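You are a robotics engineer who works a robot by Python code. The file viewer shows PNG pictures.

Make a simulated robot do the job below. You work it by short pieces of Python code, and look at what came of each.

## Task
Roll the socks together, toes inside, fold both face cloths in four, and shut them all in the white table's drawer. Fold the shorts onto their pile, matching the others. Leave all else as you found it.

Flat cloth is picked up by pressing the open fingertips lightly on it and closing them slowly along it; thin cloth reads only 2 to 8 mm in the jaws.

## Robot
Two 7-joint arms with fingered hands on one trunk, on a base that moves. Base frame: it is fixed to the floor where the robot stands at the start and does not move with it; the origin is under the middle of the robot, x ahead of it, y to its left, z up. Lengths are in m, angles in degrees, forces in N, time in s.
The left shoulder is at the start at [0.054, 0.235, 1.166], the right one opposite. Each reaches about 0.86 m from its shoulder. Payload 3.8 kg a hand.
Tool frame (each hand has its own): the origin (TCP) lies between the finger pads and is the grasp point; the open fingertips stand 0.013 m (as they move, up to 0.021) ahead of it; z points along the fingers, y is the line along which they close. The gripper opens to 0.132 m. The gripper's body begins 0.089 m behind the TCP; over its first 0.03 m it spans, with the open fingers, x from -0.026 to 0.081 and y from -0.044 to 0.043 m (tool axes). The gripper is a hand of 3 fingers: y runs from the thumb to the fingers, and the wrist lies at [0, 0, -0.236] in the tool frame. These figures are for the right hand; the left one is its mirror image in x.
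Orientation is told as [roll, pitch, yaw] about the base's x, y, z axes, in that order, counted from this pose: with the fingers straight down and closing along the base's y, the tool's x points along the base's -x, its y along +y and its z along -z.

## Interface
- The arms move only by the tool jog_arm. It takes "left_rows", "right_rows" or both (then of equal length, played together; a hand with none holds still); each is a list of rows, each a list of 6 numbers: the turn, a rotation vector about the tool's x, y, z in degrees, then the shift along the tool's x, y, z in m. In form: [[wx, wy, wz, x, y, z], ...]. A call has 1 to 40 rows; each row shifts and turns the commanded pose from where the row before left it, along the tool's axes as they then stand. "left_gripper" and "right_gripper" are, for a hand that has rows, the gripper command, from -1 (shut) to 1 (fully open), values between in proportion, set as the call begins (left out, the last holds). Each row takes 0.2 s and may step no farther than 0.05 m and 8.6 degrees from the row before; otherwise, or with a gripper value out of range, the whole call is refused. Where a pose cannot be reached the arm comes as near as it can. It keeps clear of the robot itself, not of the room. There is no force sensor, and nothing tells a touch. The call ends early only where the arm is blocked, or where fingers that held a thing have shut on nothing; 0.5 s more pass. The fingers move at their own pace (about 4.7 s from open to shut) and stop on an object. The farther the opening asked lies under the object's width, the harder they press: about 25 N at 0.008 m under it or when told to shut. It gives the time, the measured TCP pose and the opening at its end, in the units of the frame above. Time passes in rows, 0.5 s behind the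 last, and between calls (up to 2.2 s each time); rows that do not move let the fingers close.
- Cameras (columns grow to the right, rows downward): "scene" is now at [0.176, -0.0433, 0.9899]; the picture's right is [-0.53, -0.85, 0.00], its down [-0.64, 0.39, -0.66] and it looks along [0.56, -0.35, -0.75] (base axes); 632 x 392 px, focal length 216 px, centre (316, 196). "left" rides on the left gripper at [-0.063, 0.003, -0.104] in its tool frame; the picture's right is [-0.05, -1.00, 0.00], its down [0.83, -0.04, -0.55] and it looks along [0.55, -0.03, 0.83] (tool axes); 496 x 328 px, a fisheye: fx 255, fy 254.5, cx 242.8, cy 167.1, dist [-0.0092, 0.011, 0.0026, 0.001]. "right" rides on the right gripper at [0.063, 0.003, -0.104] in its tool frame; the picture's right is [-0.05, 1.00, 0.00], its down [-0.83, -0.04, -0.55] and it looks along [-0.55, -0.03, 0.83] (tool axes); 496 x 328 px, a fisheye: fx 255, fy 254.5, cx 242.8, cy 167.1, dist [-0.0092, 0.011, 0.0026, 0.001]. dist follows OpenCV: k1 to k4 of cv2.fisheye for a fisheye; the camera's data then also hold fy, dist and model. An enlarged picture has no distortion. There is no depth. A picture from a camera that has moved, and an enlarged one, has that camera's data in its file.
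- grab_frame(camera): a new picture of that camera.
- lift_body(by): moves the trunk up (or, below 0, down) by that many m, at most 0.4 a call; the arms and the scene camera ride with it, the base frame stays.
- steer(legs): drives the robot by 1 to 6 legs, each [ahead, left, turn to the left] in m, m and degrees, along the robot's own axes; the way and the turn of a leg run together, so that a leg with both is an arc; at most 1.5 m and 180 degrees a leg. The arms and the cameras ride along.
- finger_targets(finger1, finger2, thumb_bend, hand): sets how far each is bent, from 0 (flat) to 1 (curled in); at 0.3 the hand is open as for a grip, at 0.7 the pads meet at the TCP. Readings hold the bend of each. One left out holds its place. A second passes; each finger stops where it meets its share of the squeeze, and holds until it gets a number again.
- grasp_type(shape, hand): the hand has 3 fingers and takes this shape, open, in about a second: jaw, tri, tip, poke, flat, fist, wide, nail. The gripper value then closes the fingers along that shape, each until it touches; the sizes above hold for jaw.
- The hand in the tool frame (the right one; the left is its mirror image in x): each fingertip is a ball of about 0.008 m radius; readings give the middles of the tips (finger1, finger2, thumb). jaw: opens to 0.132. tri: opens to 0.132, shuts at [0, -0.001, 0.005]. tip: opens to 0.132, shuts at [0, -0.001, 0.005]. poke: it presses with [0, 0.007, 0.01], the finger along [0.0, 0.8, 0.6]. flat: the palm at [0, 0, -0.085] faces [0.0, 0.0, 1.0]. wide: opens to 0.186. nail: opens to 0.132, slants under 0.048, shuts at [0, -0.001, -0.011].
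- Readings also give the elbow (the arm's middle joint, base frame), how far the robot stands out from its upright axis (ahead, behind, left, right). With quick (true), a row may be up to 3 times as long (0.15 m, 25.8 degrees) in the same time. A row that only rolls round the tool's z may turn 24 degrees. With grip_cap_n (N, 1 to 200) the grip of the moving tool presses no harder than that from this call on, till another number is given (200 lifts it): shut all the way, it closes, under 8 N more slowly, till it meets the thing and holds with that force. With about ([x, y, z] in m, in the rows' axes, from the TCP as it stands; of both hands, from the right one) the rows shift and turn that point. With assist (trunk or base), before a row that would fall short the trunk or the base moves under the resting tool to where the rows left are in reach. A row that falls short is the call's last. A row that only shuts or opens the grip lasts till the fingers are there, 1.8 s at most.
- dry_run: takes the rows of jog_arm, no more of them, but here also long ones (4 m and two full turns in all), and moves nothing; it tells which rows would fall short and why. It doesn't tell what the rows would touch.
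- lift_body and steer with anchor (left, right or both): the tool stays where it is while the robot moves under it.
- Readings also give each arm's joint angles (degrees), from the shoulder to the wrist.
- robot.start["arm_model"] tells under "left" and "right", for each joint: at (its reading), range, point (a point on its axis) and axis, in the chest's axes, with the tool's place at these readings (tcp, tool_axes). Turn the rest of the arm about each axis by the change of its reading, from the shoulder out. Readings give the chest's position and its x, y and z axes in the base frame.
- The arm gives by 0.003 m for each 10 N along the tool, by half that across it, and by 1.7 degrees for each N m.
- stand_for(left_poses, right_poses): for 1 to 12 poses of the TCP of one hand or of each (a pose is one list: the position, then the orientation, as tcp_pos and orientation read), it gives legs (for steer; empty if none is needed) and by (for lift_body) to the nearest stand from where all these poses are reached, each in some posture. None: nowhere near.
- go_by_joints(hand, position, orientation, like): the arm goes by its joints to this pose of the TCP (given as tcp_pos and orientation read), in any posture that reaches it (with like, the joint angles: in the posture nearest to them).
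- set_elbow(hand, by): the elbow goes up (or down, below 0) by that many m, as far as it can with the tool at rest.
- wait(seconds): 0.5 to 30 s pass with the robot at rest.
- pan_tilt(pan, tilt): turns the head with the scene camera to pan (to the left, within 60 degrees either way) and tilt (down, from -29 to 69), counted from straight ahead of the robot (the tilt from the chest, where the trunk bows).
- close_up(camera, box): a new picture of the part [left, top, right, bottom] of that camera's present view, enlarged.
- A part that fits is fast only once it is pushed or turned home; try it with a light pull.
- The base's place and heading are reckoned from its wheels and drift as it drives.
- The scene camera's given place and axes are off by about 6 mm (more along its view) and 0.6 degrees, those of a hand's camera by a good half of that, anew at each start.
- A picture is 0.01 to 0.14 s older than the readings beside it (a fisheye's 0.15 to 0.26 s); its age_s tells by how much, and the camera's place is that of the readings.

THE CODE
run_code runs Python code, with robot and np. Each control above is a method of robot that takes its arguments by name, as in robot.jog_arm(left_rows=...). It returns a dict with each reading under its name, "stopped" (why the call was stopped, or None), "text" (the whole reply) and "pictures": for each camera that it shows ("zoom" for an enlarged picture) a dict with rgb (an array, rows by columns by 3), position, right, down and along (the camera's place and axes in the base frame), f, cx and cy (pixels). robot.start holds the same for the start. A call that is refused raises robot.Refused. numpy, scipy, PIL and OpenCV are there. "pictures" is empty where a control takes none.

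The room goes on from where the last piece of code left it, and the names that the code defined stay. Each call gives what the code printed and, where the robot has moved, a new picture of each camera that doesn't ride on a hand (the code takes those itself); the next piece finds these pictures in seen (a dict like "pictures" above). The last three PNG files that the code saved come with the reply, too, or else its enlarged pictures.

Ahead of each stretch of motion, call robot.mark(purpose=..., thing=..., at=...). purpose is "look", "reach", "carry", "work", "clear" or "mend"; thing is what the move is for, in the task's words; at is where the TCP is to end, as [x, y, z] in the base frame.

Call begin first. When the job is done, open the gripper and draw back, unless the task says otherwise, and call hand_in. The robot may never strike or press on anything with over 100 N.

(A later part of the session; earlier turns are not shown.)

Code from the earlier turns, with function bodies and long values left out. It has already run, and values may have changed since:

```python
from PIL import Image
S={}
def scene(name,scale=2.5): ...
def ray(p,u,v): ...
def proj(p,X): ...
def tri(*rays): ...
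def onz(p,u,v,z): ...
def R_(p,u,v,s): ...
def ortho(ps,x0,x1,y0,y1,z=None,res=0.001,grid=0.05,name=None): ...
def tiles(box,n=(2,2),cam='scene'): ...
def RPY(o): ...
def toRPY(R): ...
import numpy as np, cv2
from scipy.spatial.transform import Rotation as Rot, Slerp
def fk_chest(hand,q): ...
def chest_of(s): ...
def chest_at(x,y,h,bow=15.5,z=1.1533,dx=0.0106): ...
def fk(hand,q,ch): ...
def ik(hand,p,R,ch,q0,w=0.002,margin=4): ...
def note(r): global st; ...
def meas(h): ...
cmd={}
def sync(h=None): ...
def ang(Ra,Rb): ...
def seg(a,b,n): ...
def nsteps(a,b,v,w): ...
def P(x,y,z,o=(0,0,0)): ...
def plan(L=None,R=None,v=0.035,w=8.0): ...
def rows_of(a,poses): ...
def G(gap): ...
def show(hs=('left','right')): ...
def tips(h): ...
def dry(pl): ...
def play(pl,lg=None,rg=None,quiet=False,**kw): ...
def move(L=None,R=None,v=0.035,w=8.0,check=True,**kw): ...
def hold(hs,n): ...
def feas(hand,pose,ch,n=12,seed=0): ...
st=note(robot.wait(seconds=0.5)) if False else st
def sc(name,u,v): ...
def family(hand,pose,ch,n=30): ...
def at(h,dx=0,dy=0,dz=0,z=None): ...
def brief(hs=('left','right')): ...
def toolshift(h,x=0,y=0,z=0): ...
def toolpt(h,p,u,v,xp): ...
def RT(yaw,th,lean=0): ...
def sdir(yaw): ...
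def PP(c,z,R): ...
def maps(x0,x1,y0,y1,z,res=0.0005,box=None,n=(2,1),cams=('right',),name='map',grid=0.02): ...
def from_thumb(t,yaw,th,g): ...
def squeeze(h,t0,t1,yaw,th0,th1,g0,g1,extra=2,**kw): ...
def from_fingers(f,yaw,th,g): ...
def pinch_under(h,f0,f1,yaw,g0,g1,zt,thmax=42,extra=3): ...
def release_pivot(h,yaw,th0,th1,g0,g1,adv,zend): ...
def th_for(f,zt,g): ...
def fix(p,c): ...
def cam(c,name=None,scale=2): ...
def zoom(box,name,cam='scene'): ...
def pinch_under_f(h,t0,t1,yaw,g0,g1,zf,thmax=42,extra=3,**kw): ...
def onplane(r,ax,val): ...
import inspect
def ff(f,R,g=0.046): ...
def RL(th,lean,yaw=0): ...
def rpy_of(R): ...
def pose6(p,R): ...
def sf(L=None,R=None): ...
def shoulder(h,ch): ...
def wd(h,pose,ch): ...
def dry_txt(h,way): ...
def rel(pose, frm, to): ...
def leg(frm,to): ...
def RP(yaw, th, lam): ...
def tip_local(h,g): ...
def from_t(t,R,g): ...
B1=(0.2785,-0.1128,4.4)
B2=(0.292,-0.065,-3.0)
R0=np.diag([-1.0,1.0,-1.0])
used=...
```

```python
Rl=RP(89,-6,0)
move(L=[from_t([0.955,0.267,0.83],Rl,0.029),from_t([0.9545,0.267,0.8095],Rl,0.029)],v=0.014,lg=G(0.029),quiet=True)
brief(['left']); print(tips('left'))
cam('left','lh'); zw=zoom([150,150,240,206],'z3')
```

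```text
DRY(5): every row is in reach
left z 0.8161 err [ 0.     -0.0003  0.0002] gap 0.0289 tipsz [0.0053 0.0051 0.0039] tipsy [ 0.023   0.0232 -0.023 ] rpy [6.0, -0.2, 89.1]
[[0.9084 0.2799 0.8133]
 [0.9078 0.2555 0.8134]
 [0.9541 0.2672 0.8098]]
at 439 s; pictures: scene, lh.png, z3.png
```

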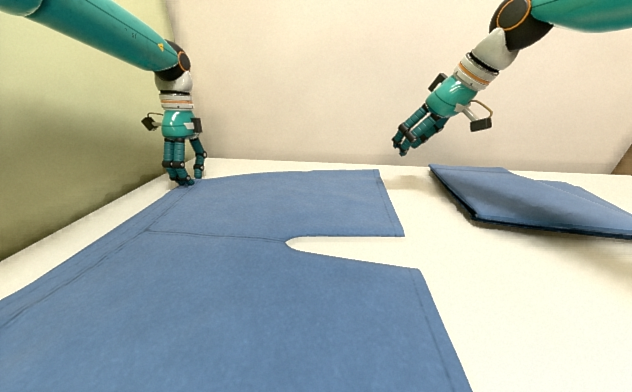

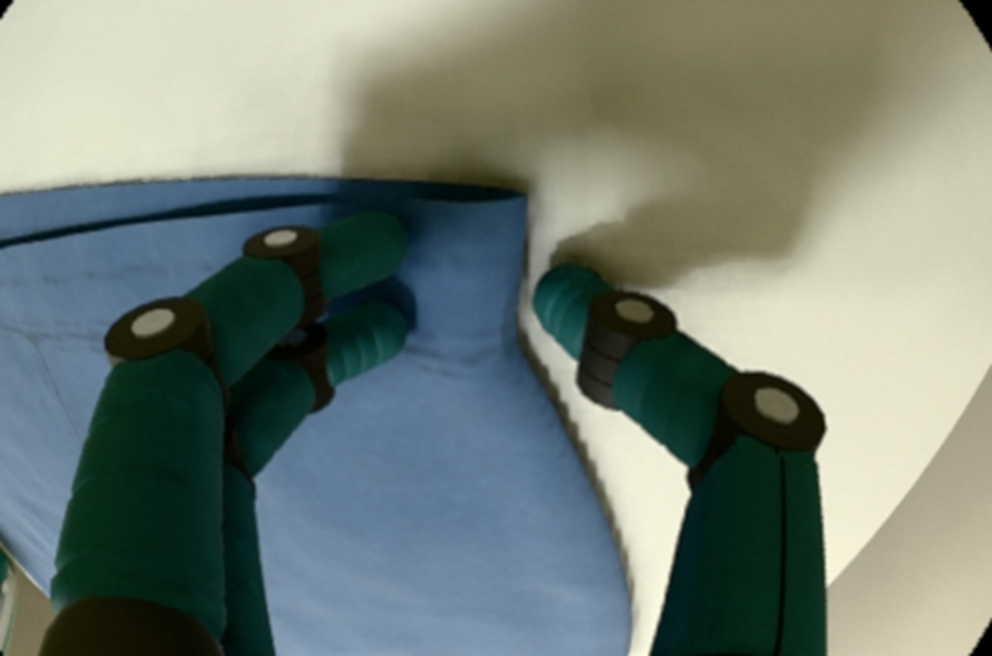

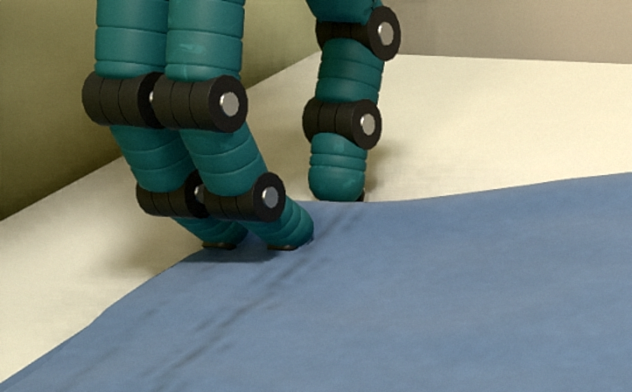

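```python
for k in range(3):
    p,R=cmd['left']; move(L=[(p+[0,0,-0.003],R)],quiet=True,check=False)
    brief(['left'])
    if meas('left')[0][2]-cmd['left'][0][2]>0.0015: break
print(tips('left'))
cam('left','lh'); zw=zoom([150,150,240,206],'z3')
```

```text
left z 0.8159 err [ 0.001  -0.0002  0.003 ] gap 0.0286 tipsz [0.0053 0.0051 0.0039] tipsy [ 0.023   0.0232 -0.0217] rpy [5.7, -0.2, 89.2]
[[0.9094 0.2799 0.813 ]
 [0.9088 0.2555 0.8131]
 [0.9538 0.2669 0.8099]]
at 439 s; pictures: scene, lh.png, z3.png
```

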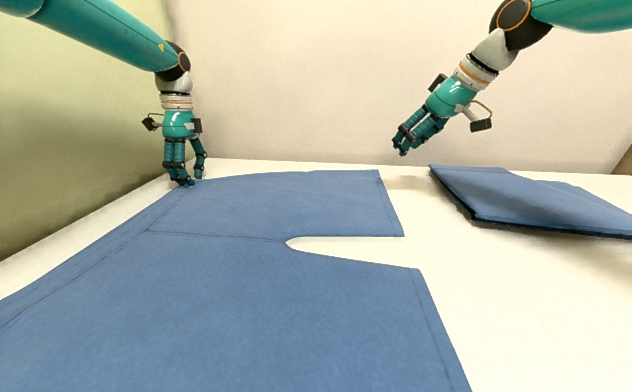

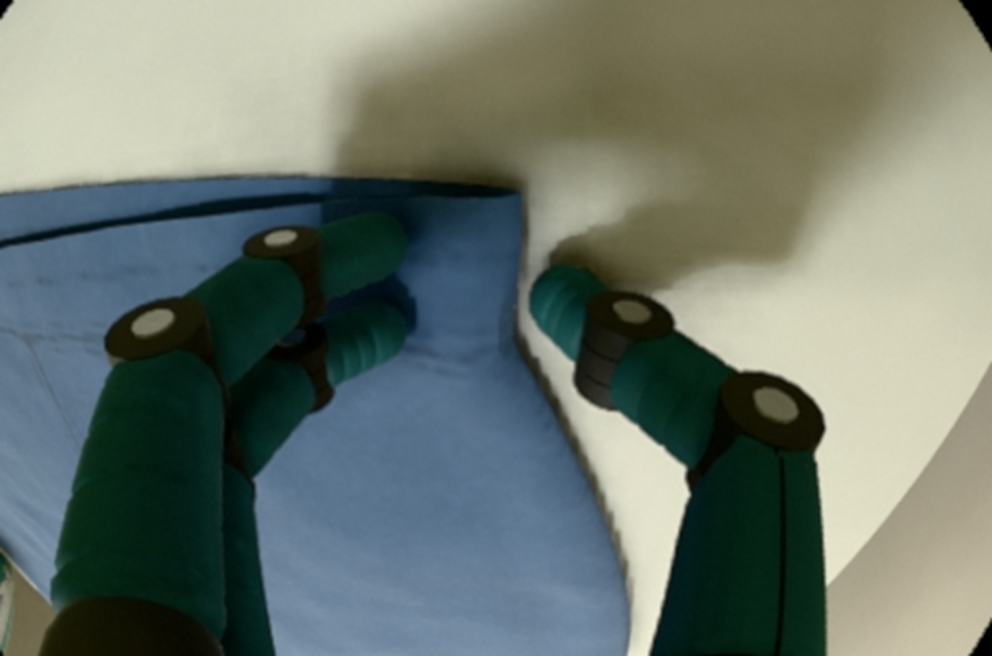

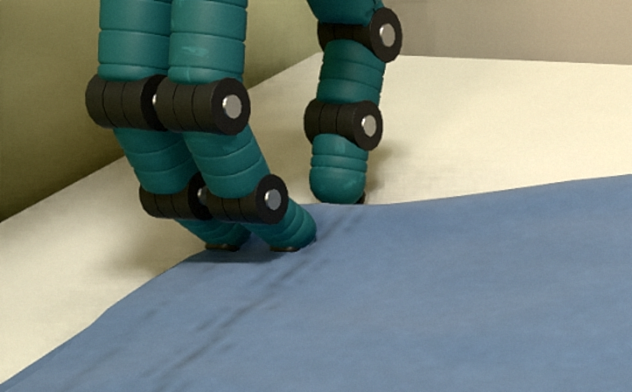

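```python
f0=np.array([0.9085,0.2675,0.8113]); f1=np.array([0.910,0.2675,0.8118])
pinch_under('left',f0,f1,89,0.029,0.0,0.8075,thmax=12,extra=4)
brief(['left']); print(tips('left'))
cam('left','lh0')
robot.mark(purpose='work',thing='shorts',at=[0.865,0.267,0.895])
move(L=[P(0.912,0.267,0.845,RT(89,-3)),P(0.89,0.267,0.88,RT(89,10)),P(0.865,0.267,0.895,RT(89,22))],v=0.022)
cam('left','lh'); zw=zoom([100,90,300,240],'z3')
```

```text
DRY(10): every row is in reach
left tcp [0.9155 0.266  0.8169] rpy [11.6, 0.3, 88.9] err [-0.0034 -0.0013  0.0019] 0.5 gap 0.0 bend [0.71, 0.71, 0.7] q [93.0, 36.7, -105.1, 13.9, -57.5, 87.2, -4.3] elb [0.673, 0.2251, 1.1072]
t 441.6 base [0.2917, -0.0698, -3.0] out [0.73, 0.28, 0.46, 0.44] chest [0.3028, -0.0678, 1.1519] stopped None
left z 0.8169 err [-0.0034 -0.0013  0.0019] gap 0.0 tipsz [0.0063 0.0059 0.0036] tipsy [ 0.004   0.005  -0.0093] rpy [11.6, 0.3, 88.9]
[[0.9106 0.2786 0.8115]
 [0.9092 0.2552 0.8122]
 [0.9239 0.2654 0.8115]]
DRY(6): every row is in reach
STOPPED stopped in row 5 (left hand): the arm was blocked; the commanded pose is now the measured one
left tcp [0.9042 0.2659 0.8572] rpy [-2.5, -0.4, 89.0] err [ 0.0392 -0.0011 -0.0378] 19.5 gap 0.0 bend [0.71, 0.71, 0.7] q [104.9, 63.0, -111.1, 67.2, -66.1, 62.3, 20.5] elb [0.6291, 0.3389, 1.21]
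right tcp [ 0.9768 -0.2239  0.9054] rpy [-0.1, -33.0, 39.3] err [-0.0006  0.0006  0.0012] 0.1 gap 0.0354 bend [0.59, 0.59, 0.59] q [91.0, 48.8, -73.1, 68.7, 90.2, -50.9, -93.8] elb [0.6222, -0.455, 1.137]
t 443.1 base [0.2917, -0.0698, -3.0] out [0.73, 0.28, 0.5, 0.44] chest [0.3023, -0.0694, 1.1524] stopped stopped in row 5 (left hand): the arm was blocked; the commanded pose is now the measured one
Traceback (most recent call last):
  File "code168", line 6, in <module>
    move(L=[P(0.912,0.267,0.845,RT(89,-3)),P(0.89,0.267,0.88,RT(89,10)),P(0.865,0.267,0.895,RT(89,22))],v=0.022)
    ~~~~^^^^^^^^^^^^^^^^^^^^^^^^^^^^^^^^^^^^^^^^^^^^^^^^^^^^^^^^^^^^^^^^^^^^^^^^^^^^^^^^^^^^^^^^^^^^^^^^^^^^^^^^
RuntimeError: stopped
at 443 s; pictures: scene, lh0.png
```

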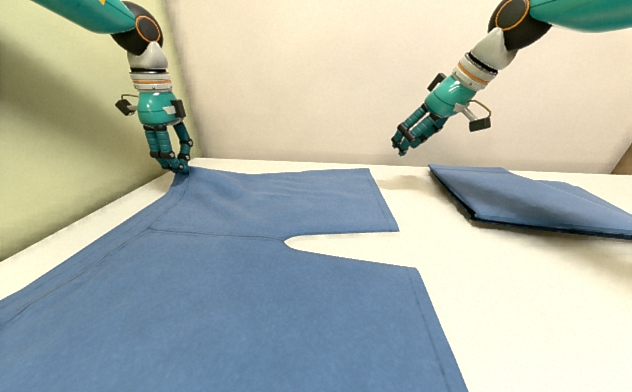

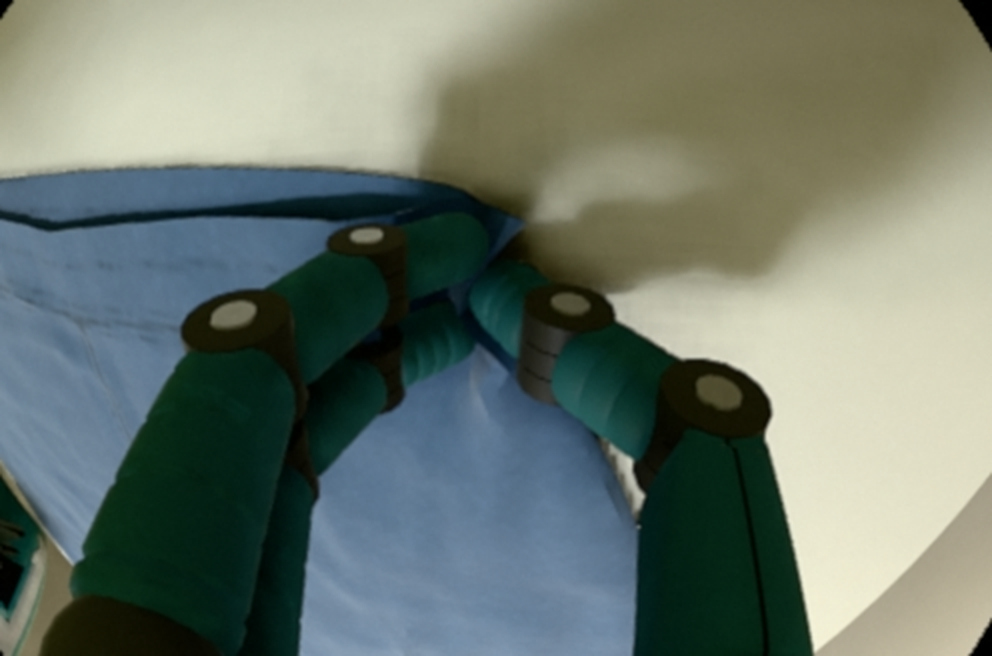

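```python
sync(); show()
cam('left','lh')
for xx in (0.99,1.01,1.03):
    sf(R=[P(xx,-0.14,0.818,RP(72,-6,10))])
def elbow_pred(h,pose,B,sw=30):
    ch=chest_at(*B); a=np.radians(B[2]); s=1 if h=='left' else -1
    sh=np.array([B[0]+0.054*np.cos(a)-s*0.237*np.sin(a),B[1]+0.054*np.sin(a)+s*0.237*np.cos(a),1.166])
    w=pose[0]-0.236*pose[1][:,2]; d=np.linalg.norm(w-sh); u=(w-sh)/d
    l1,l2=0.325,0.301; a1=(l1*l1-l2*l2+d*d)/(2*d); r=np.sqrt(max(0,l1*l1-a1*a1))
    lat=np.cross([0,0,1],u)*s; lat/=np.linalg.norm(lat); up=np.cross(u,lat)*s
    e=sh+a1*u+r*(np.cos(np.radians(sw))*lat+np.sin(np.radians(sw))*up)
    return d,e,(sh+a1*u+r*lat)[1]
print(elbow_pred('left',cmd['left'],(0.2917,-0.0698,-3.0)))
print(elbow_pred('left',P(0.9298,0.2625,0.8683,RP(88,-5,2)),(0.2917,-0.0698,-3.0)))
print(elbow_pred('left',P(0.53,-0.175,0.94,RT(22,0)),(0.0015,-0.3748,0)))
print(elbow_pred('left',P(0.89,0.267,0.88,RT(89,10)),(0.2917,-0.0698,-3.0)))
```

```text
left tcp [0.9042 0.2659 0.8572] rpy [-2.5, -0.4, 89.0] err [0. 0. 0.] 0.0 gap 0.0 bend [0.71, 0.71, 0.7] q [104.9, 63.0, -111.1, 67.2, -66.1, 62.3, 20.5] elb [0.6291, 0.3389, 1.21]
right tcp [ 0.9768 -0.2239  0.9054] rpy [-0.1, -33.0, 39.3] err [0. 0. 0.] 0.0 gap 0.0354 bend [0.59, 0.59, 0.59] q [91.0, 48.8, -73.1, 68.7, 90.2, -50.9, -93.8] elb [0.6222, -0.455, 1.137]
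t 443.1 base [0.2917, -0.0698, -3.0] out [0.73, 0.28, 0.5, 0.44] chest [0.3023, -0.0694, 1.1524] stopped stopped in row 5 (left hand): the arm was blocked; the commanded pose is now the measured one
legs: [[0.0, 0.0, 30.0]]
by: 0.0
legs: [[0.0, 0.0, 30.0]]
by: 0.0
legs: [[-0.075, 0.0, 0.0], [0.0, 0.0, 60.0]]
by: -0.1
(np.float64(0.5500406840256868), array([0.6252, 0.3456, 1.2017]), np.float64(0.3634804487732394))
(np.float64(0.6020321187784045), array([0.6596, 0.2847, 1.176 ]), np.float64(0.29540474116940163))
(np.float64(0.47606101499702747), array([0.3201, 0.0178, 1.2728]), np.float64(0.04473735228428935))
(np.float64(0.5046729611400893), array([0.5945, 0.3777, 1.2296]), np.float64(0.3999299665646417))
at 444 s; pictures: scene, lh.png
```

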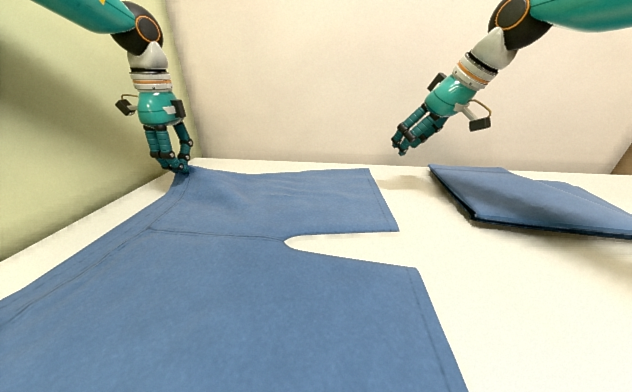

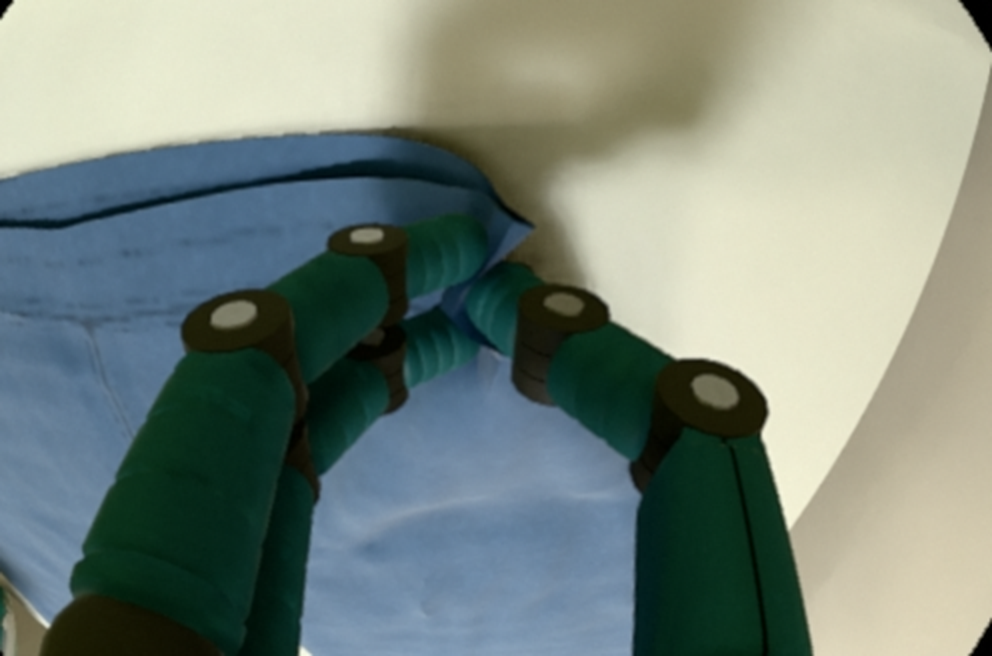

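```python
def base_now():
    s=st
    for k in ('base','base_pose'):
        if k in s: return s[k]
print([k for k in st.keys() if 'base' in k])
robot.mark(purpose='work',thing='shorts',at=[0.82,0.228,0.857])
B2=(0.2917,-0.0698,-3.0); B3=(0.207,-0.108,-3.0)
note(robot.steer(legs=[leg(B2,B3)])); sync(); show()
cam('scene','sc')
```

```text
[]
left tcp [0.8199 0.2263 0.8549] rpy [-2.4, -0.4, 88.7] err [0. 0. 0.] 0.0 gap 0.0 bend [0.71, 0.72, 0.7] q [104.9, 62.9, -111.2, 67.5, -66.2, 62.2, 20.6] elb [0.5448, 0.2991, 1.209]
right tcp [ 0.8933 -0.2619  0.9048] rpy [-0.1, -32.9, 39.4] err [0. 0. 0.] 0.0 gap 0.0354 bend [0.59, 0.59, 0.59] q [91.0, 48.8, -73.0, 68.7, 90.2, -50.9, -93.8] elb [0.5369, -0.4941, 1.1358]
t 445.5 base [0.2131, -0.1066, -3.0] out [0.73, 0.28, 0.5, 0.44] chest [0.219, -0.1063, 1.1525] stopped None
at 446 s; pictures: scene, sc.png
```

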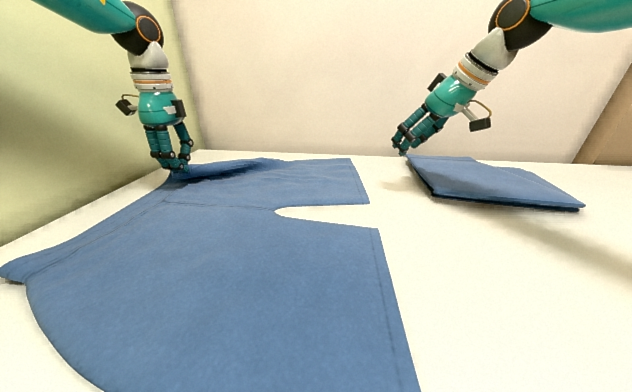

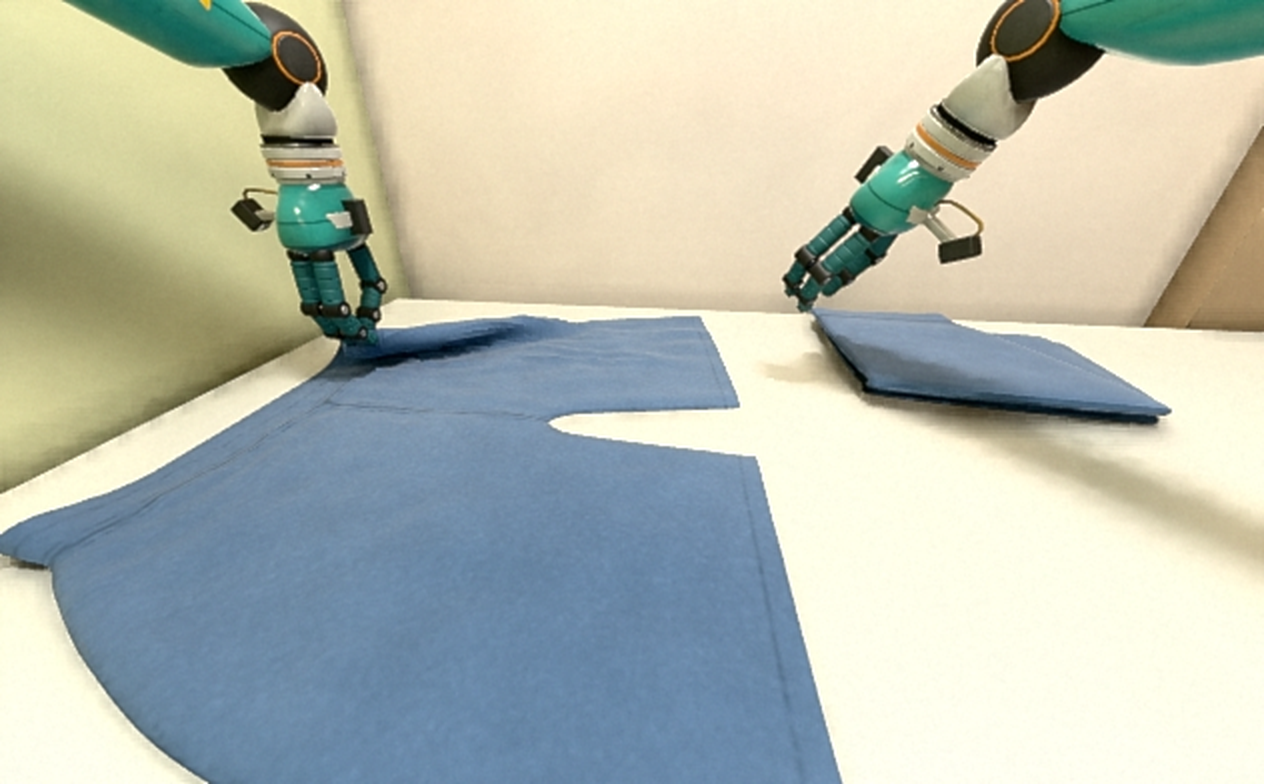

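```python
print(list(st.keys()))
B3=(0.209,-0.107,-3.0); B4=(0.281,-0.112,27.0)
print(leg(B3,B4), elbow_pred('left',cmd['left'],B4), elbow_pred('left',cmd['left'],(0.245,-0.11,12)))
robot.mark(purpose='reach',thing='shorts',at=[1.03,-0.135,0.818])
note(robot.steer(legs=[leg(B3,B4)],anchor='both')); sync(); show()
cam('scene','sc'); cam('right','rh')
```

```text
['stopped', 'text', 't', 'left_tcp_pos', 'left_orientation', 'left_finger_gap', 'left_shape', 'left_bend', 'left_fingertips', 'left_joint angles', 'left_elbow', 'right_tcp_pos', 'right_orientation', 'right_finger_gap', 'right_shape', 'right_bend', 'right_fingertips', 'right_joint angles', 'right_elbow', 'trunk travel left (down, up)', 'robot x, y, heading', 'stands out', 'chest position', 'chest axes', 'head pan, tilt', 'pictures']
[0.07018607199286064, -0.02008907519150329, 30.0] (np.float64(0.601832318769243), array([0.5206, 0.2507, 1.1695]), np.float64(0.2611970713670487)) (np.float64(0.5738615173224478), array([0.5327, 0.2892, 1.1886]), np.float64(0.3043690440839096))
left tcp [0.8158 0.2287 0.8553] rpy [-2.2, -0.4, 89.2] err [0. 0. 0.] 0.0 gap 0.0 bend [0.71, 0.72, 0.7] q [107.1, 22.3, -102.1, 41.0, -67.1, 71.4, 9.1] elb [0.5179, 0.249, 1.1651]
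right tcp [ 0.8912 -0.2591  0.9055] rpy [-0.2, -33.1, 39.8] err [0. 0. 0.] 0.0 gap 0.0354 bend [0.59, 0.59, 0.59] q [68.5, 107.3, -74.0, 119.4, 76.8, -32.6, -60.1] elb [0.6221, -0.549, 1.236]
t 450.5 base [0.2781, -0.1112, 27.1] out [0.68, 0.28, 0.3, 0.62] chest [0.287, -0.105, 1.1527] stopped None
at 450 s; pictures: scene, sc.png, rh.png
```

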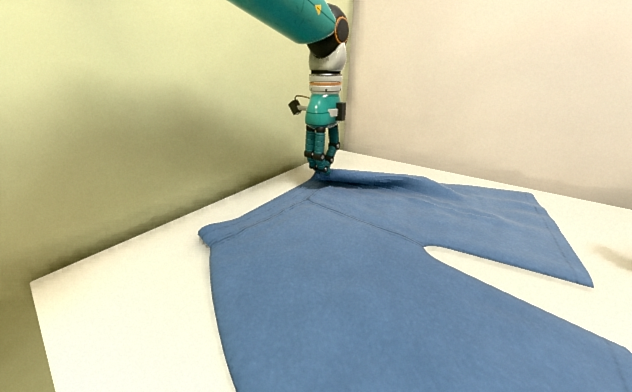

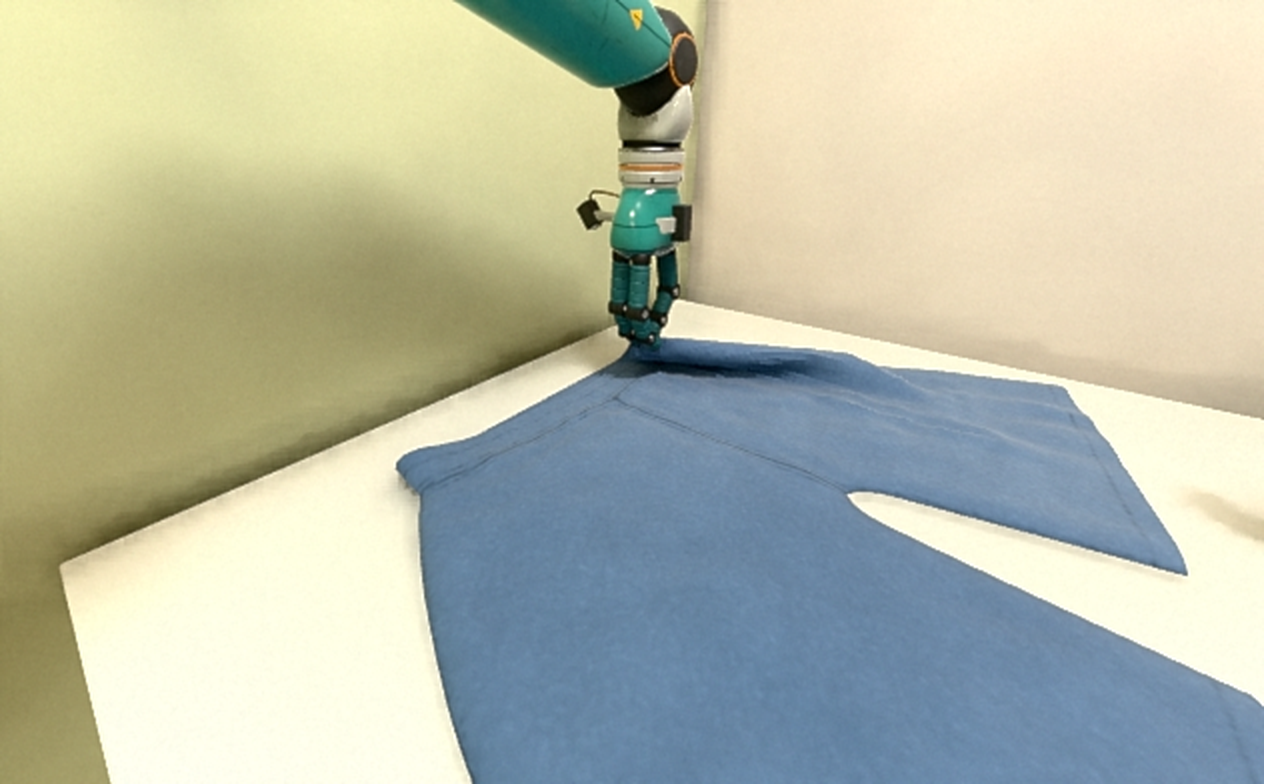

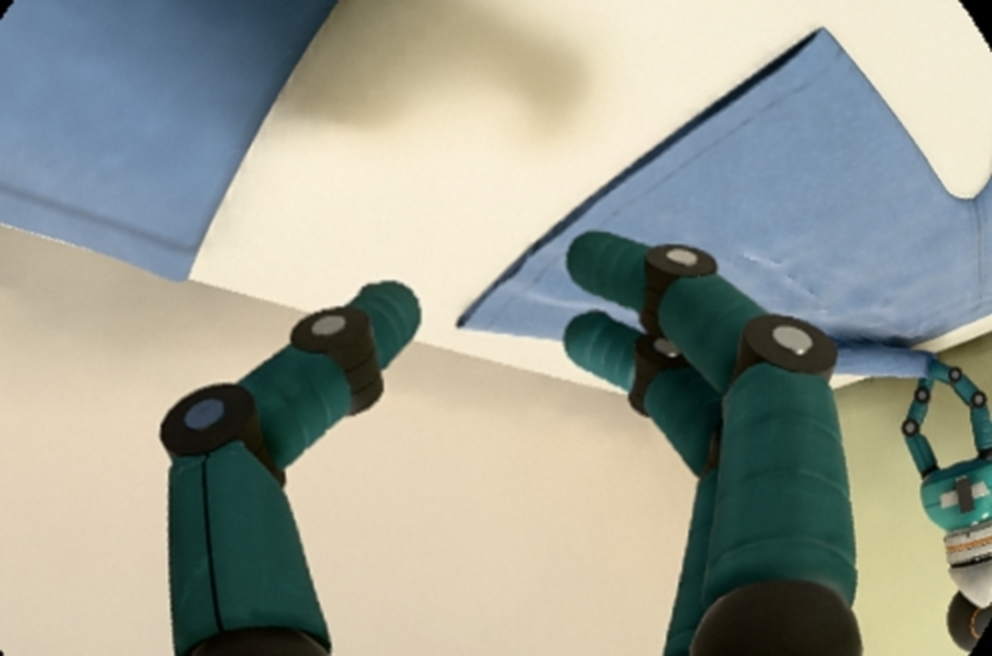

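```python
def B_now(): return tuple(float(v) for v in st['robot x, y, heading'])
print(B_now())
hcn=tri(R_(S['sc'],1064,387,2),R_(S['rh'],458,326,2)); print('hem far',hcn)
print('inner',tri(R_(S['sc'],1187,574,2),R_(S['rh'],823,28,2)))
print('crotch',onz(S['sc'],847/2,496/2,0.809),'near inner',onz(S['sc'],1255/2,700/2,0.809))
print('near band top',onz(S['sc'],397/2,468/2,0.82),onz(S['sc'],420/2,493/2,0.81),'seam',onz(S['sc'],618/2,399/2,0.81))
sh=np.array([0.2781+0.054*np.cos(np.radians(27.1))+0.237*np.sin(np.radians(27.1)),-0.1112+0.054*np.sin(np.radians(27.1))-0.237*np.cos(np.radians(27.1)),1.166]); print(sh)
for yaw,th,lam in [(90,-5,0),(80,-5,8),(75,-6,12),(70,-7,16),(65,-8,20),(60,-8,22),(55,-9,26),(70,-4,14)]:
    R=RP(yaw,th,lam); ps=from_t([hcn[0][0]+0.012,hcn[0][1]+0.028,0.811],R,0.029)
    tp=ps[0]+tip_local('right',0.029)@R.T
    print((yaw,th,lam),'wrist d',round(np.linalg.norm(ps[0]-0.236*R[:,2]-sh),3),tp[:2].round(3).tolist(),dry_txt('right',[ps]).split('\n')[0][:110])
```

```text
(0.2781, -0.1112, 27.1)
hem far (array([ 1.0699, -0.1464,  0.8081]), [0.0043, 0.0043])
inner (array([ 0.7918, -0.1755,  0.801 ]), [0.0002, 0.0002])
crotch [0.7358 0.0073 0.809 ] near inner [ 0.6984 -0.171   0.809 ]
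near band top [0.5593 0.287  0.82  ] [0.5588 0.2598 0.81  ] seam [0.7542 0.2278 0.81  ]
[ 0.4341 -0.2976  1.166 ]
(90, -5, 0) wrist d 0.679 [[1.036, -0.13, 0.814], [1.036, -0.106, 0.814]] right hand would fall short: row 1 (row 1: the arm is stretched; short by 0.04 m and 11.0 degrees; the last po
(80, -5, 8) wrist d 0.666 [[1.034, -0.122, 0.812], [1.039, -0.099, 0.816]] right hand would fall short: row 1 (row 1: the arm is stretched; short by 0.031 m and 6.0 degrees; the last po
(75, -6, 12) wrist d 0.66 [[1.034, -0.118, 0.812], [1.041, -0.095, 0.817]] right hand would fall short: row 1 (row 1: the arm is stretched; short by 0.029 m and 5.0 degrees; the last po
(70, -7, 16) wrist d 0.652 [[1.035, -0.113, 0.812], [1.043, -0.092, 0.819]] right hand would fall short: row 1 (row 1: the arm is stretched; short by 0.021 m and 3.0 degrees; the last po
(65, -8, 20) wrist d 0.642 [[1.035, -0.109, 0.812], [1.046, -0.089, 0.821]] right hand would fall short: row 1 (row 1: the arm is stretched; short by 0.014 m and 1.0 degrees; the last po
(60, -8, 22) wrist d 0.631 [[1.036, -0.105, 0.812], [1.049, -0.086, 0.821]] right hand would fall short: row 1 (row 1: the arm is stretched; short by 0.006 m and 1.0 degrees; the last po
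(55, -9, 26) wrist d 0.618 [[1.038, -0.1, 0.812], [1.052, -0.084, 0.823]] every row is in reach
(70, -4, 14) wrist d 0.645 [[1.035, -0.113, 0.81], [1.043, -0.092, 0.816]] right hand would fall short: row 1 (row 1: the arm is stretched; short by 0.016 m and 2.0 degrees; the last po
at 450 s; pictures: scene
```

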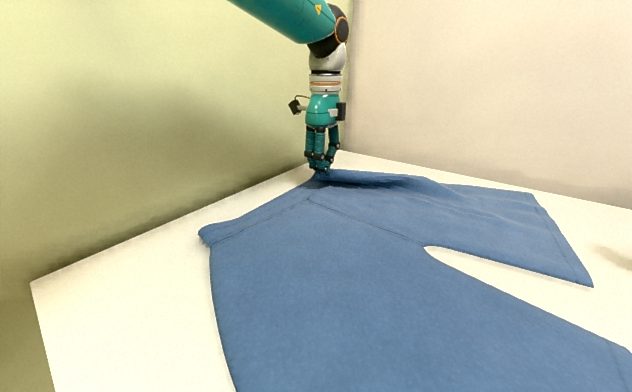

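```python
_move=move
def move(L=None,R=None,**kw):
    if L:
        pl=plan(L=L,v=0.04,w=8)
        worst=max(elbow_pred('left',p_,B_now())[1][1] for p_ in pl['left'])
        if worst>0.322: raise RuntimeError('left elbow would come to y=%.3f'%worst)
    return _move(L=L,R=R,**kw)
Rr=RP(57,-8,24)
move(R=[P(0.97,-0.17,0.89,RP(50,-4,29)),from_t([1.07,-0.127,0.858],Rr,0.029)],v=0.03,rg=G(0.029))
cam('right','rh'); cam('scene','sc')
Image.fromarray(ortho(S['rh'],0.98,1.12,-0.2,-0.04,z=0.81,res=0.0003,grid=0.02)).save('map.png')
```

```text
DRY(8): every row is in reach
right tcp [ 1.0501 -0.1155  0.8649] rpy [8.8, -23.7, 53.4] err [0.0001 0.0005 0.    ] 0.1 gap 0.0278 bend [0.61, 0.62, 0.62] q [83.3, 57.0, -67.5, 42.9, 108.5, -64.5, -120.1] elb [0.7541, -0.3372, 1.12]
t 452.8 base [0.2781, -0.1112, 27.1] out [0.71, 0.28, 0.3, 0.49] chest [0.2875, -0.105, 1.1517] stopped None
at 453 s; pictures: scene, rh.png, sc.png, map.png
```

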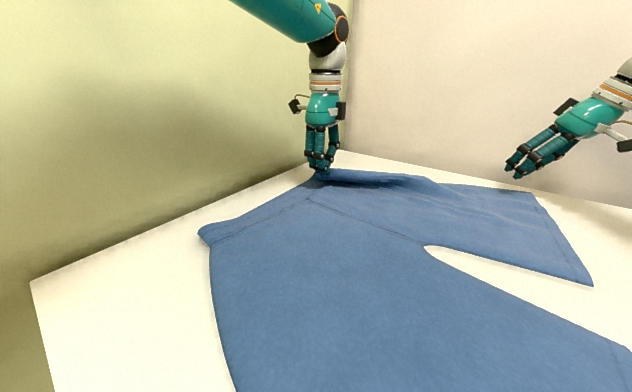

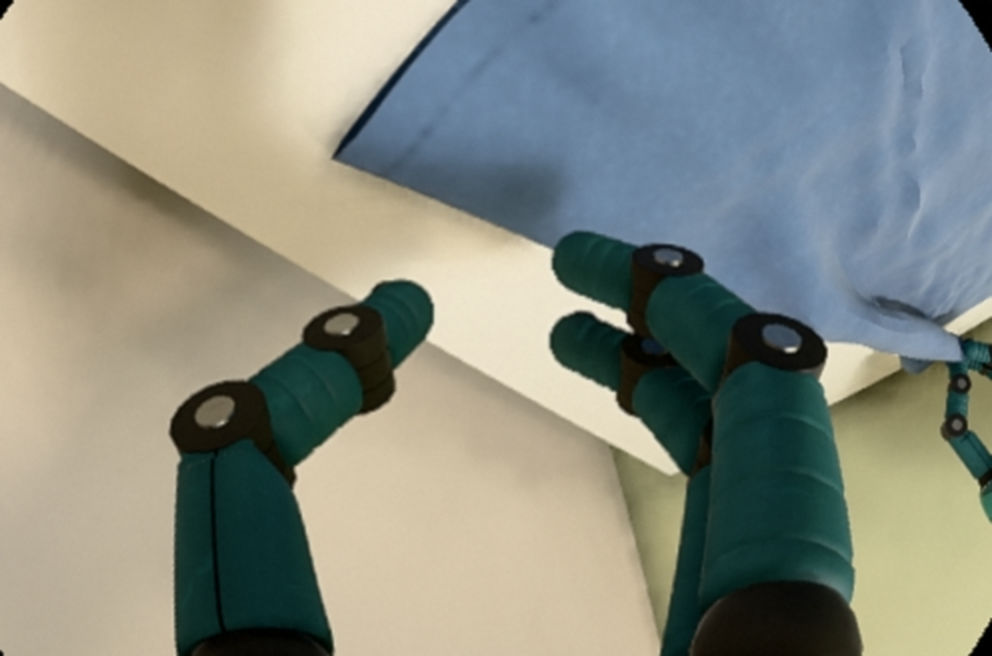

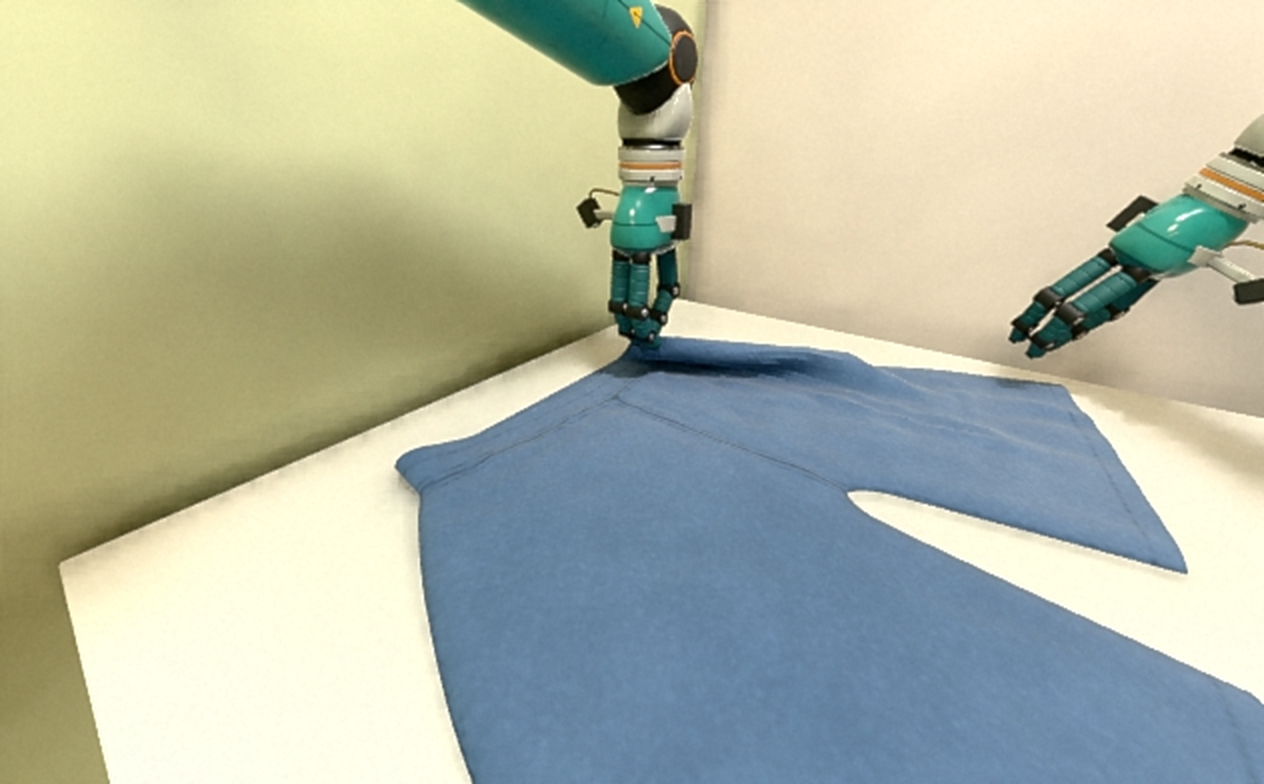

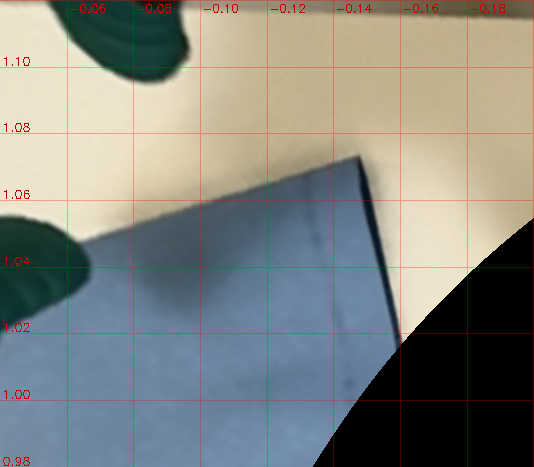

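```python
def pinch_lean(h,yaw,lam,fm0,fm1,g0,g1,zt,thmax,extra=4,go=True):
    n=int(np.ceil(abs(g0-g1)/0.0056)); ps=[]
    for k in range(1,n+1):
        s=k/n; g=g0+(g1-g0)*s; f=fm0+(fm1-fm0)*s
        th=-min(thmax,np.degrees(np.arcsin(np.clip((f[2]-zt)/(g+0.017),0,1))))
        R=RP(yaw,th,lam); ps.append((f-R@np.array([0,g/2+0.008,0.005]),R))
    return ps+[ps[-1]]*extra
Rr=RP(57,-8,25)
down=from_t([1.079,-0.136,0.8095],Rr,0.04)
tp=down[0]+tip_local('right',0.04)@Rr.T; print(tp)
fm=tp[:2].mean(0)
ps=pinch_lean('right',57,25,fm,fm+[0.001,0,0],0.04,0.0,0.8095,13)
print([round(np.linalg.norm(p_[0]-0.236*p_[1][:,2]-sh),3) for p_ in [down]+ps])
move(R=[from_t([1.079,-0.136,0.832],Rr,0.04),down],v=0.014,rg=G(0.04),quiet=True)
brief(['right']); print(tips('right'))
cam('right','rh'); zoom([480,150,600,225],'z')
```

```text
[[ 1.0253 -0.1136  0.8115]
 [ 1.0383 -0.0961  0.8216]
 [ 1.079  -0.136   0.8095]]
[np.float64(0.611), np.float64(0.609), np.float64(0.61), np.float64(0.611), np.float64(0.613), np.float64(0.616), np.float64(0.615), np.float64(0.614), np.float64(0.612), np.float64(0.612), np.float64(0.612), np.float64(0.612), np.float64(0.612)]
DRY(4): every row is in reach
right z 0.8237 err [0.0022 0.0001 0.0066] gap 0.0394 tipsz [0.0047 0.0054 0.0028] tipsy [ 0.0282  0.0282 -0.0268] rpy [8.4, -25.1, 53.3]
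[[ 1.0277 -0.1129  0.8184]
 [ 1.0406 -0.0955  0.8278]
 [ 1.0791 -0.1355  0.8176]]
at 454 s; pictures: scene, rh.png, z.png
```

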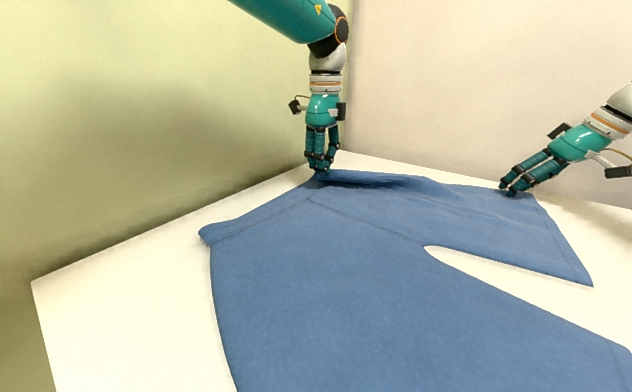

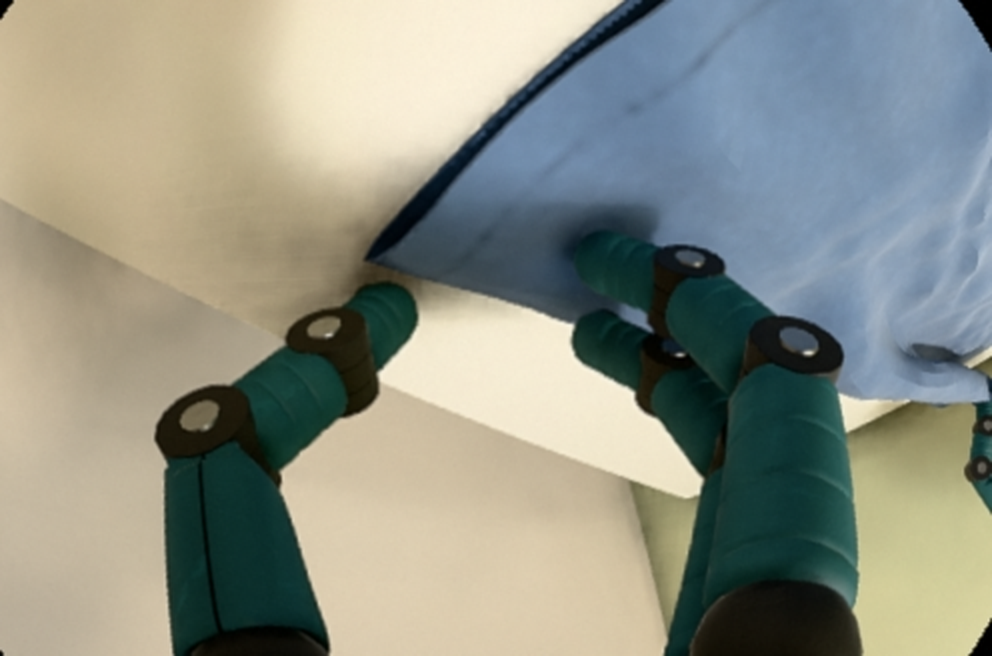

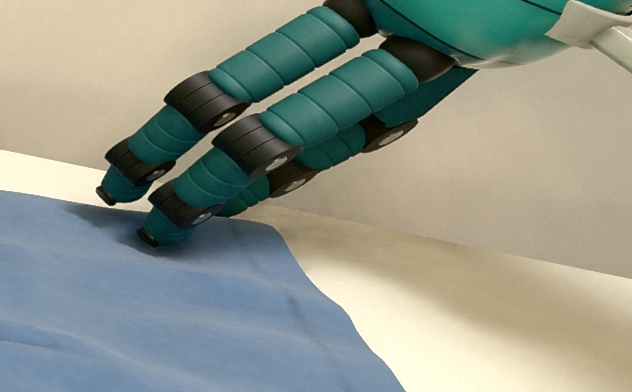

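```python
fm2=fm+[0.001,0,0.005]
ps=pinch_lean('right',57,25,fm2,fm2+[0.002,-0.001,0],0.04,0.0,0.8142,14)
pl={'right':ps}
if dry(pl): play(pl,rg=G(0.0))
brief(['right']); print(tips('right'))
cam('right','rh'); zoom([480,150,600,225],'z')
```

```text
DRY(12): every row is in reach
right tcp [ 1.0415 -0.1116  0.825 ] rpy [15.6, -24.2, 50.4] err [0.0004 0.0008 0.001 ] 0.2 gap 0.0 bend [0.73, 0.73, 0.7] q [79.8, 50.7, -62.4, 31.2, 112.2, -67.1, -128.3] elb [0.7519, -0.3131, 1.0901]
t 456.5 base [0.2781, -0.1112, 27.1] out [0.7, 0.28, 0.3, 0.5] chest [0.2875, -0.1046, 1.1518] stopped None
right z 0.8250 err [0.0004 0.0008 0.001 ] gap 0.0 tipsz [0.0051 0.0038 0.0019] tipsy [-0.0003 -0.0002 -0.002 ] rpy [15.6, -24.2, 50.4]
[[ 1.0347 -0.1181  0.8153]
 [ 1.0486 -0.1017  0.8264]
 [ 1.0433 -0.1117  0.8229]]
at 457 s; pictures: scene, rh.png, z.png
```

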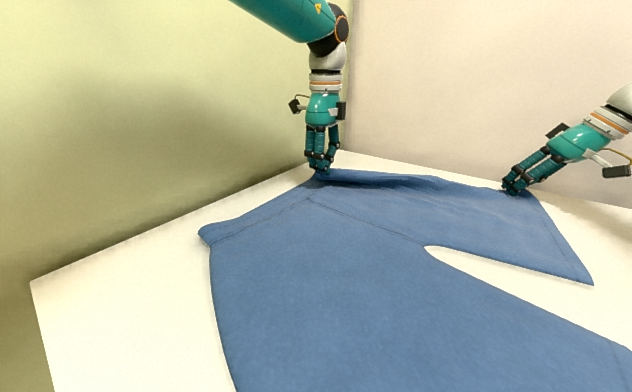

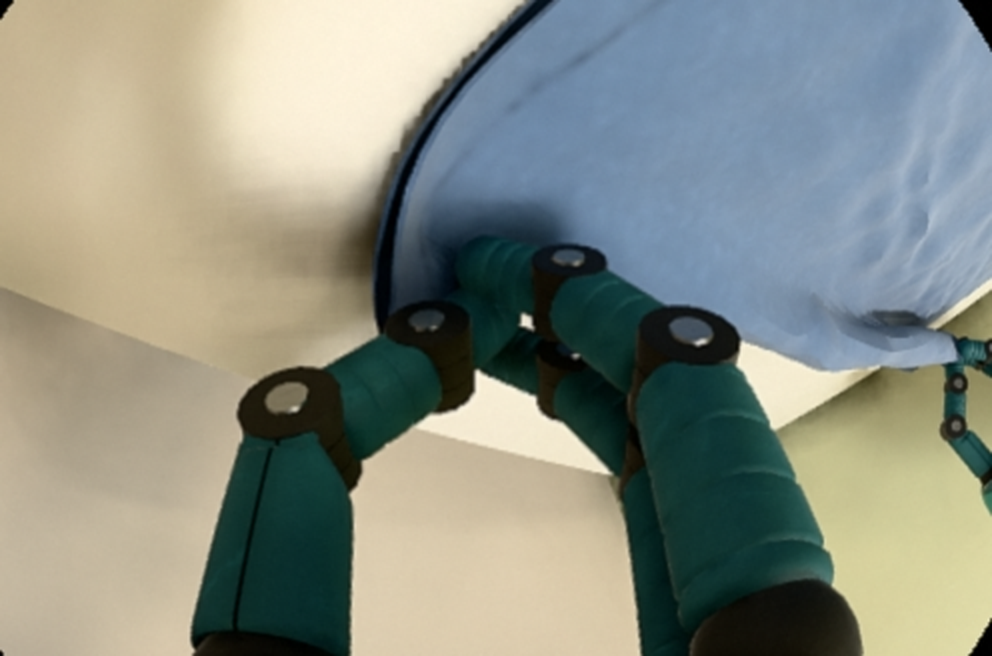

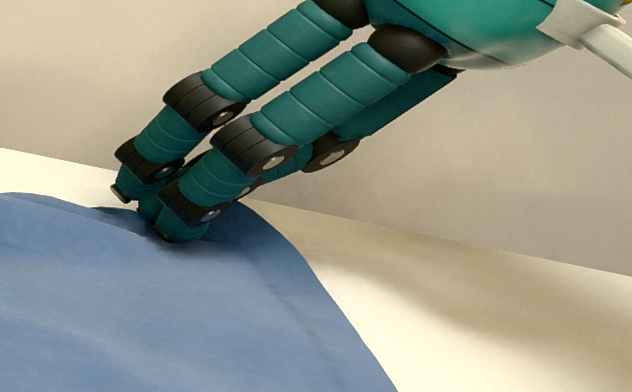

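```python
zoom([150,90,310,220],'z1',cam='right'); zoom([495,170,565,215],'z2'); cam('left','lh')
```

```text
at 457 s; pictures: z1.png, z2.png, lh.png
```

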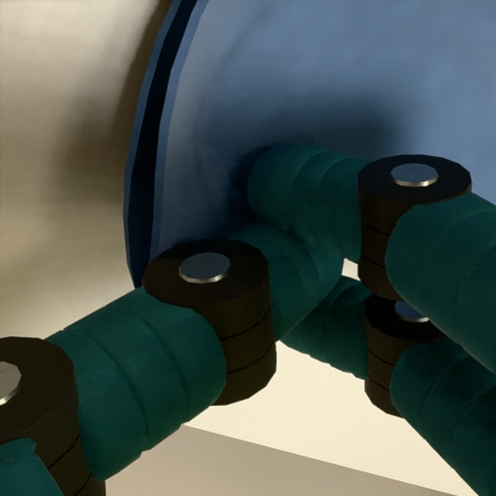

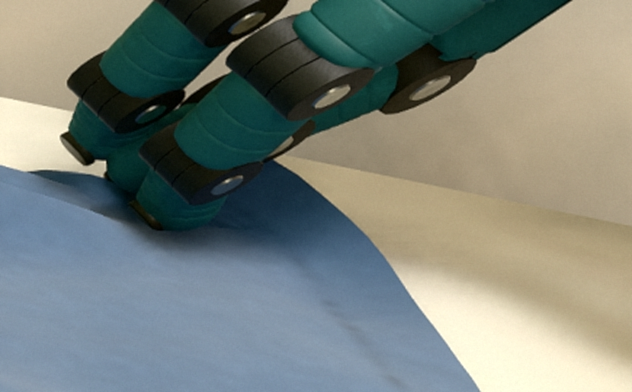

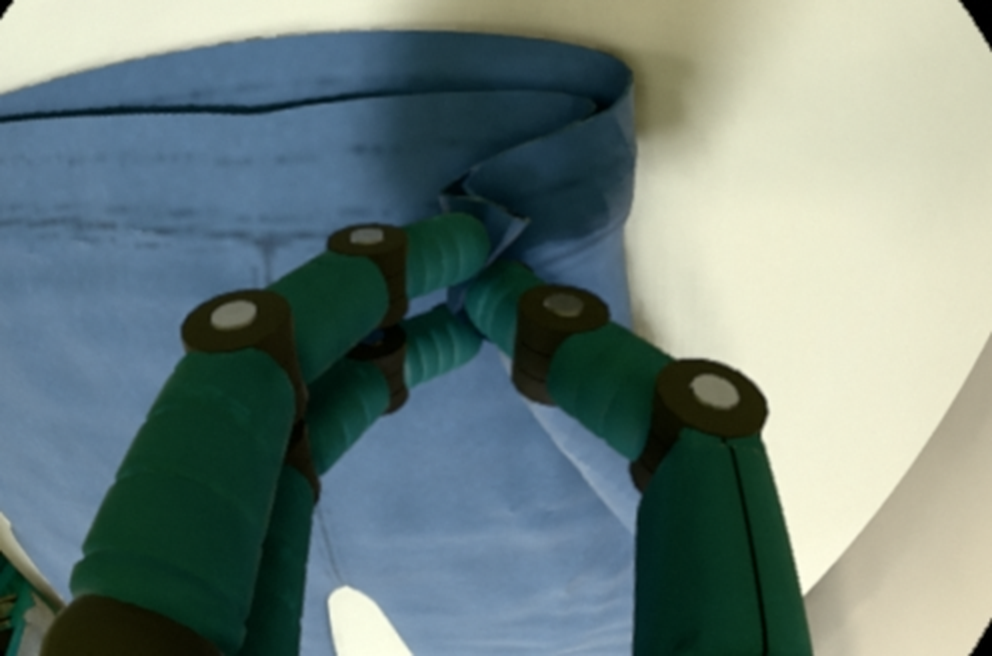

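```python
robot.mark(purpose='mend',thing='shorts',at=[0.975,-0.115,0.818])
def from_f1(f,R,g): return (np.array(f)-R@np.array([0.012,g/2+0.008,0.005]),R)
n=12; ps=[]
Ra=cmd['right'][1]; Rb_=RP(92,6,2)
from scipy.spatial.transform import Slerp
sl=Slerp([0,1],Rot.from_matrix([Ra,Rb_]))
for k in range(1,n+1):
    s=k/n; g=min(0.032,-0.012+0.0056*k)
    f=np.array([1.0345-0.085*s,-0.118-0.008*s,0.814-0.0015*s])
    ps.append(from_f1(f,sl(s).as_matrix(),g))
pl={'right':ps}
if dry(pl): play(pl,rg=G(0.032))
brief(['right']); print(tips('right'))
cam('right','rh'); cam('scene','sc')
Image.fromarray(ortho(S['rh'],0.88,1.04,-0.21,-0.04,z=0.811,res=0.0003,grid=0.02)).save('map.png')
```

```text
DRY(12): every row is in reach
right tcp [ 0.9732 -0.1127  0.8209] rpy [-6.0, -2.2, 92.0] err [0.0008 0.0007 0.0005] 0.3 gap 0.0167 bend [0.65, 0.68, 0.65] q [86.4, 58.0, -79.9, 66.0, 89.5, -69.3, -127.2] elb [0.755, -0.337, 1.133]
t 459.3 base [0.2781, -0.1112, 27.1] out [0.69, 0.28, 0.3, 0.49] chest [0.2868, -0.1049, 1.153] stopped None
right z 0.8209 err [0.0008 0.0007 0.0005] gap 0.0167 tipsz [0.004  0.0049 0.0029] tipsy [ 0.017   0.0111 -0.016 ] rpy [-6.0, -2.2, 92.0]
[[ 0.9571 -0.1245  0.8147]
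 [ 0.9622 -0.1008  0.8153]
 [ 0.9894 -0.1124  0.8197]]
at 459 s; pictures: scene, rh.png, sc.png, map.png
```

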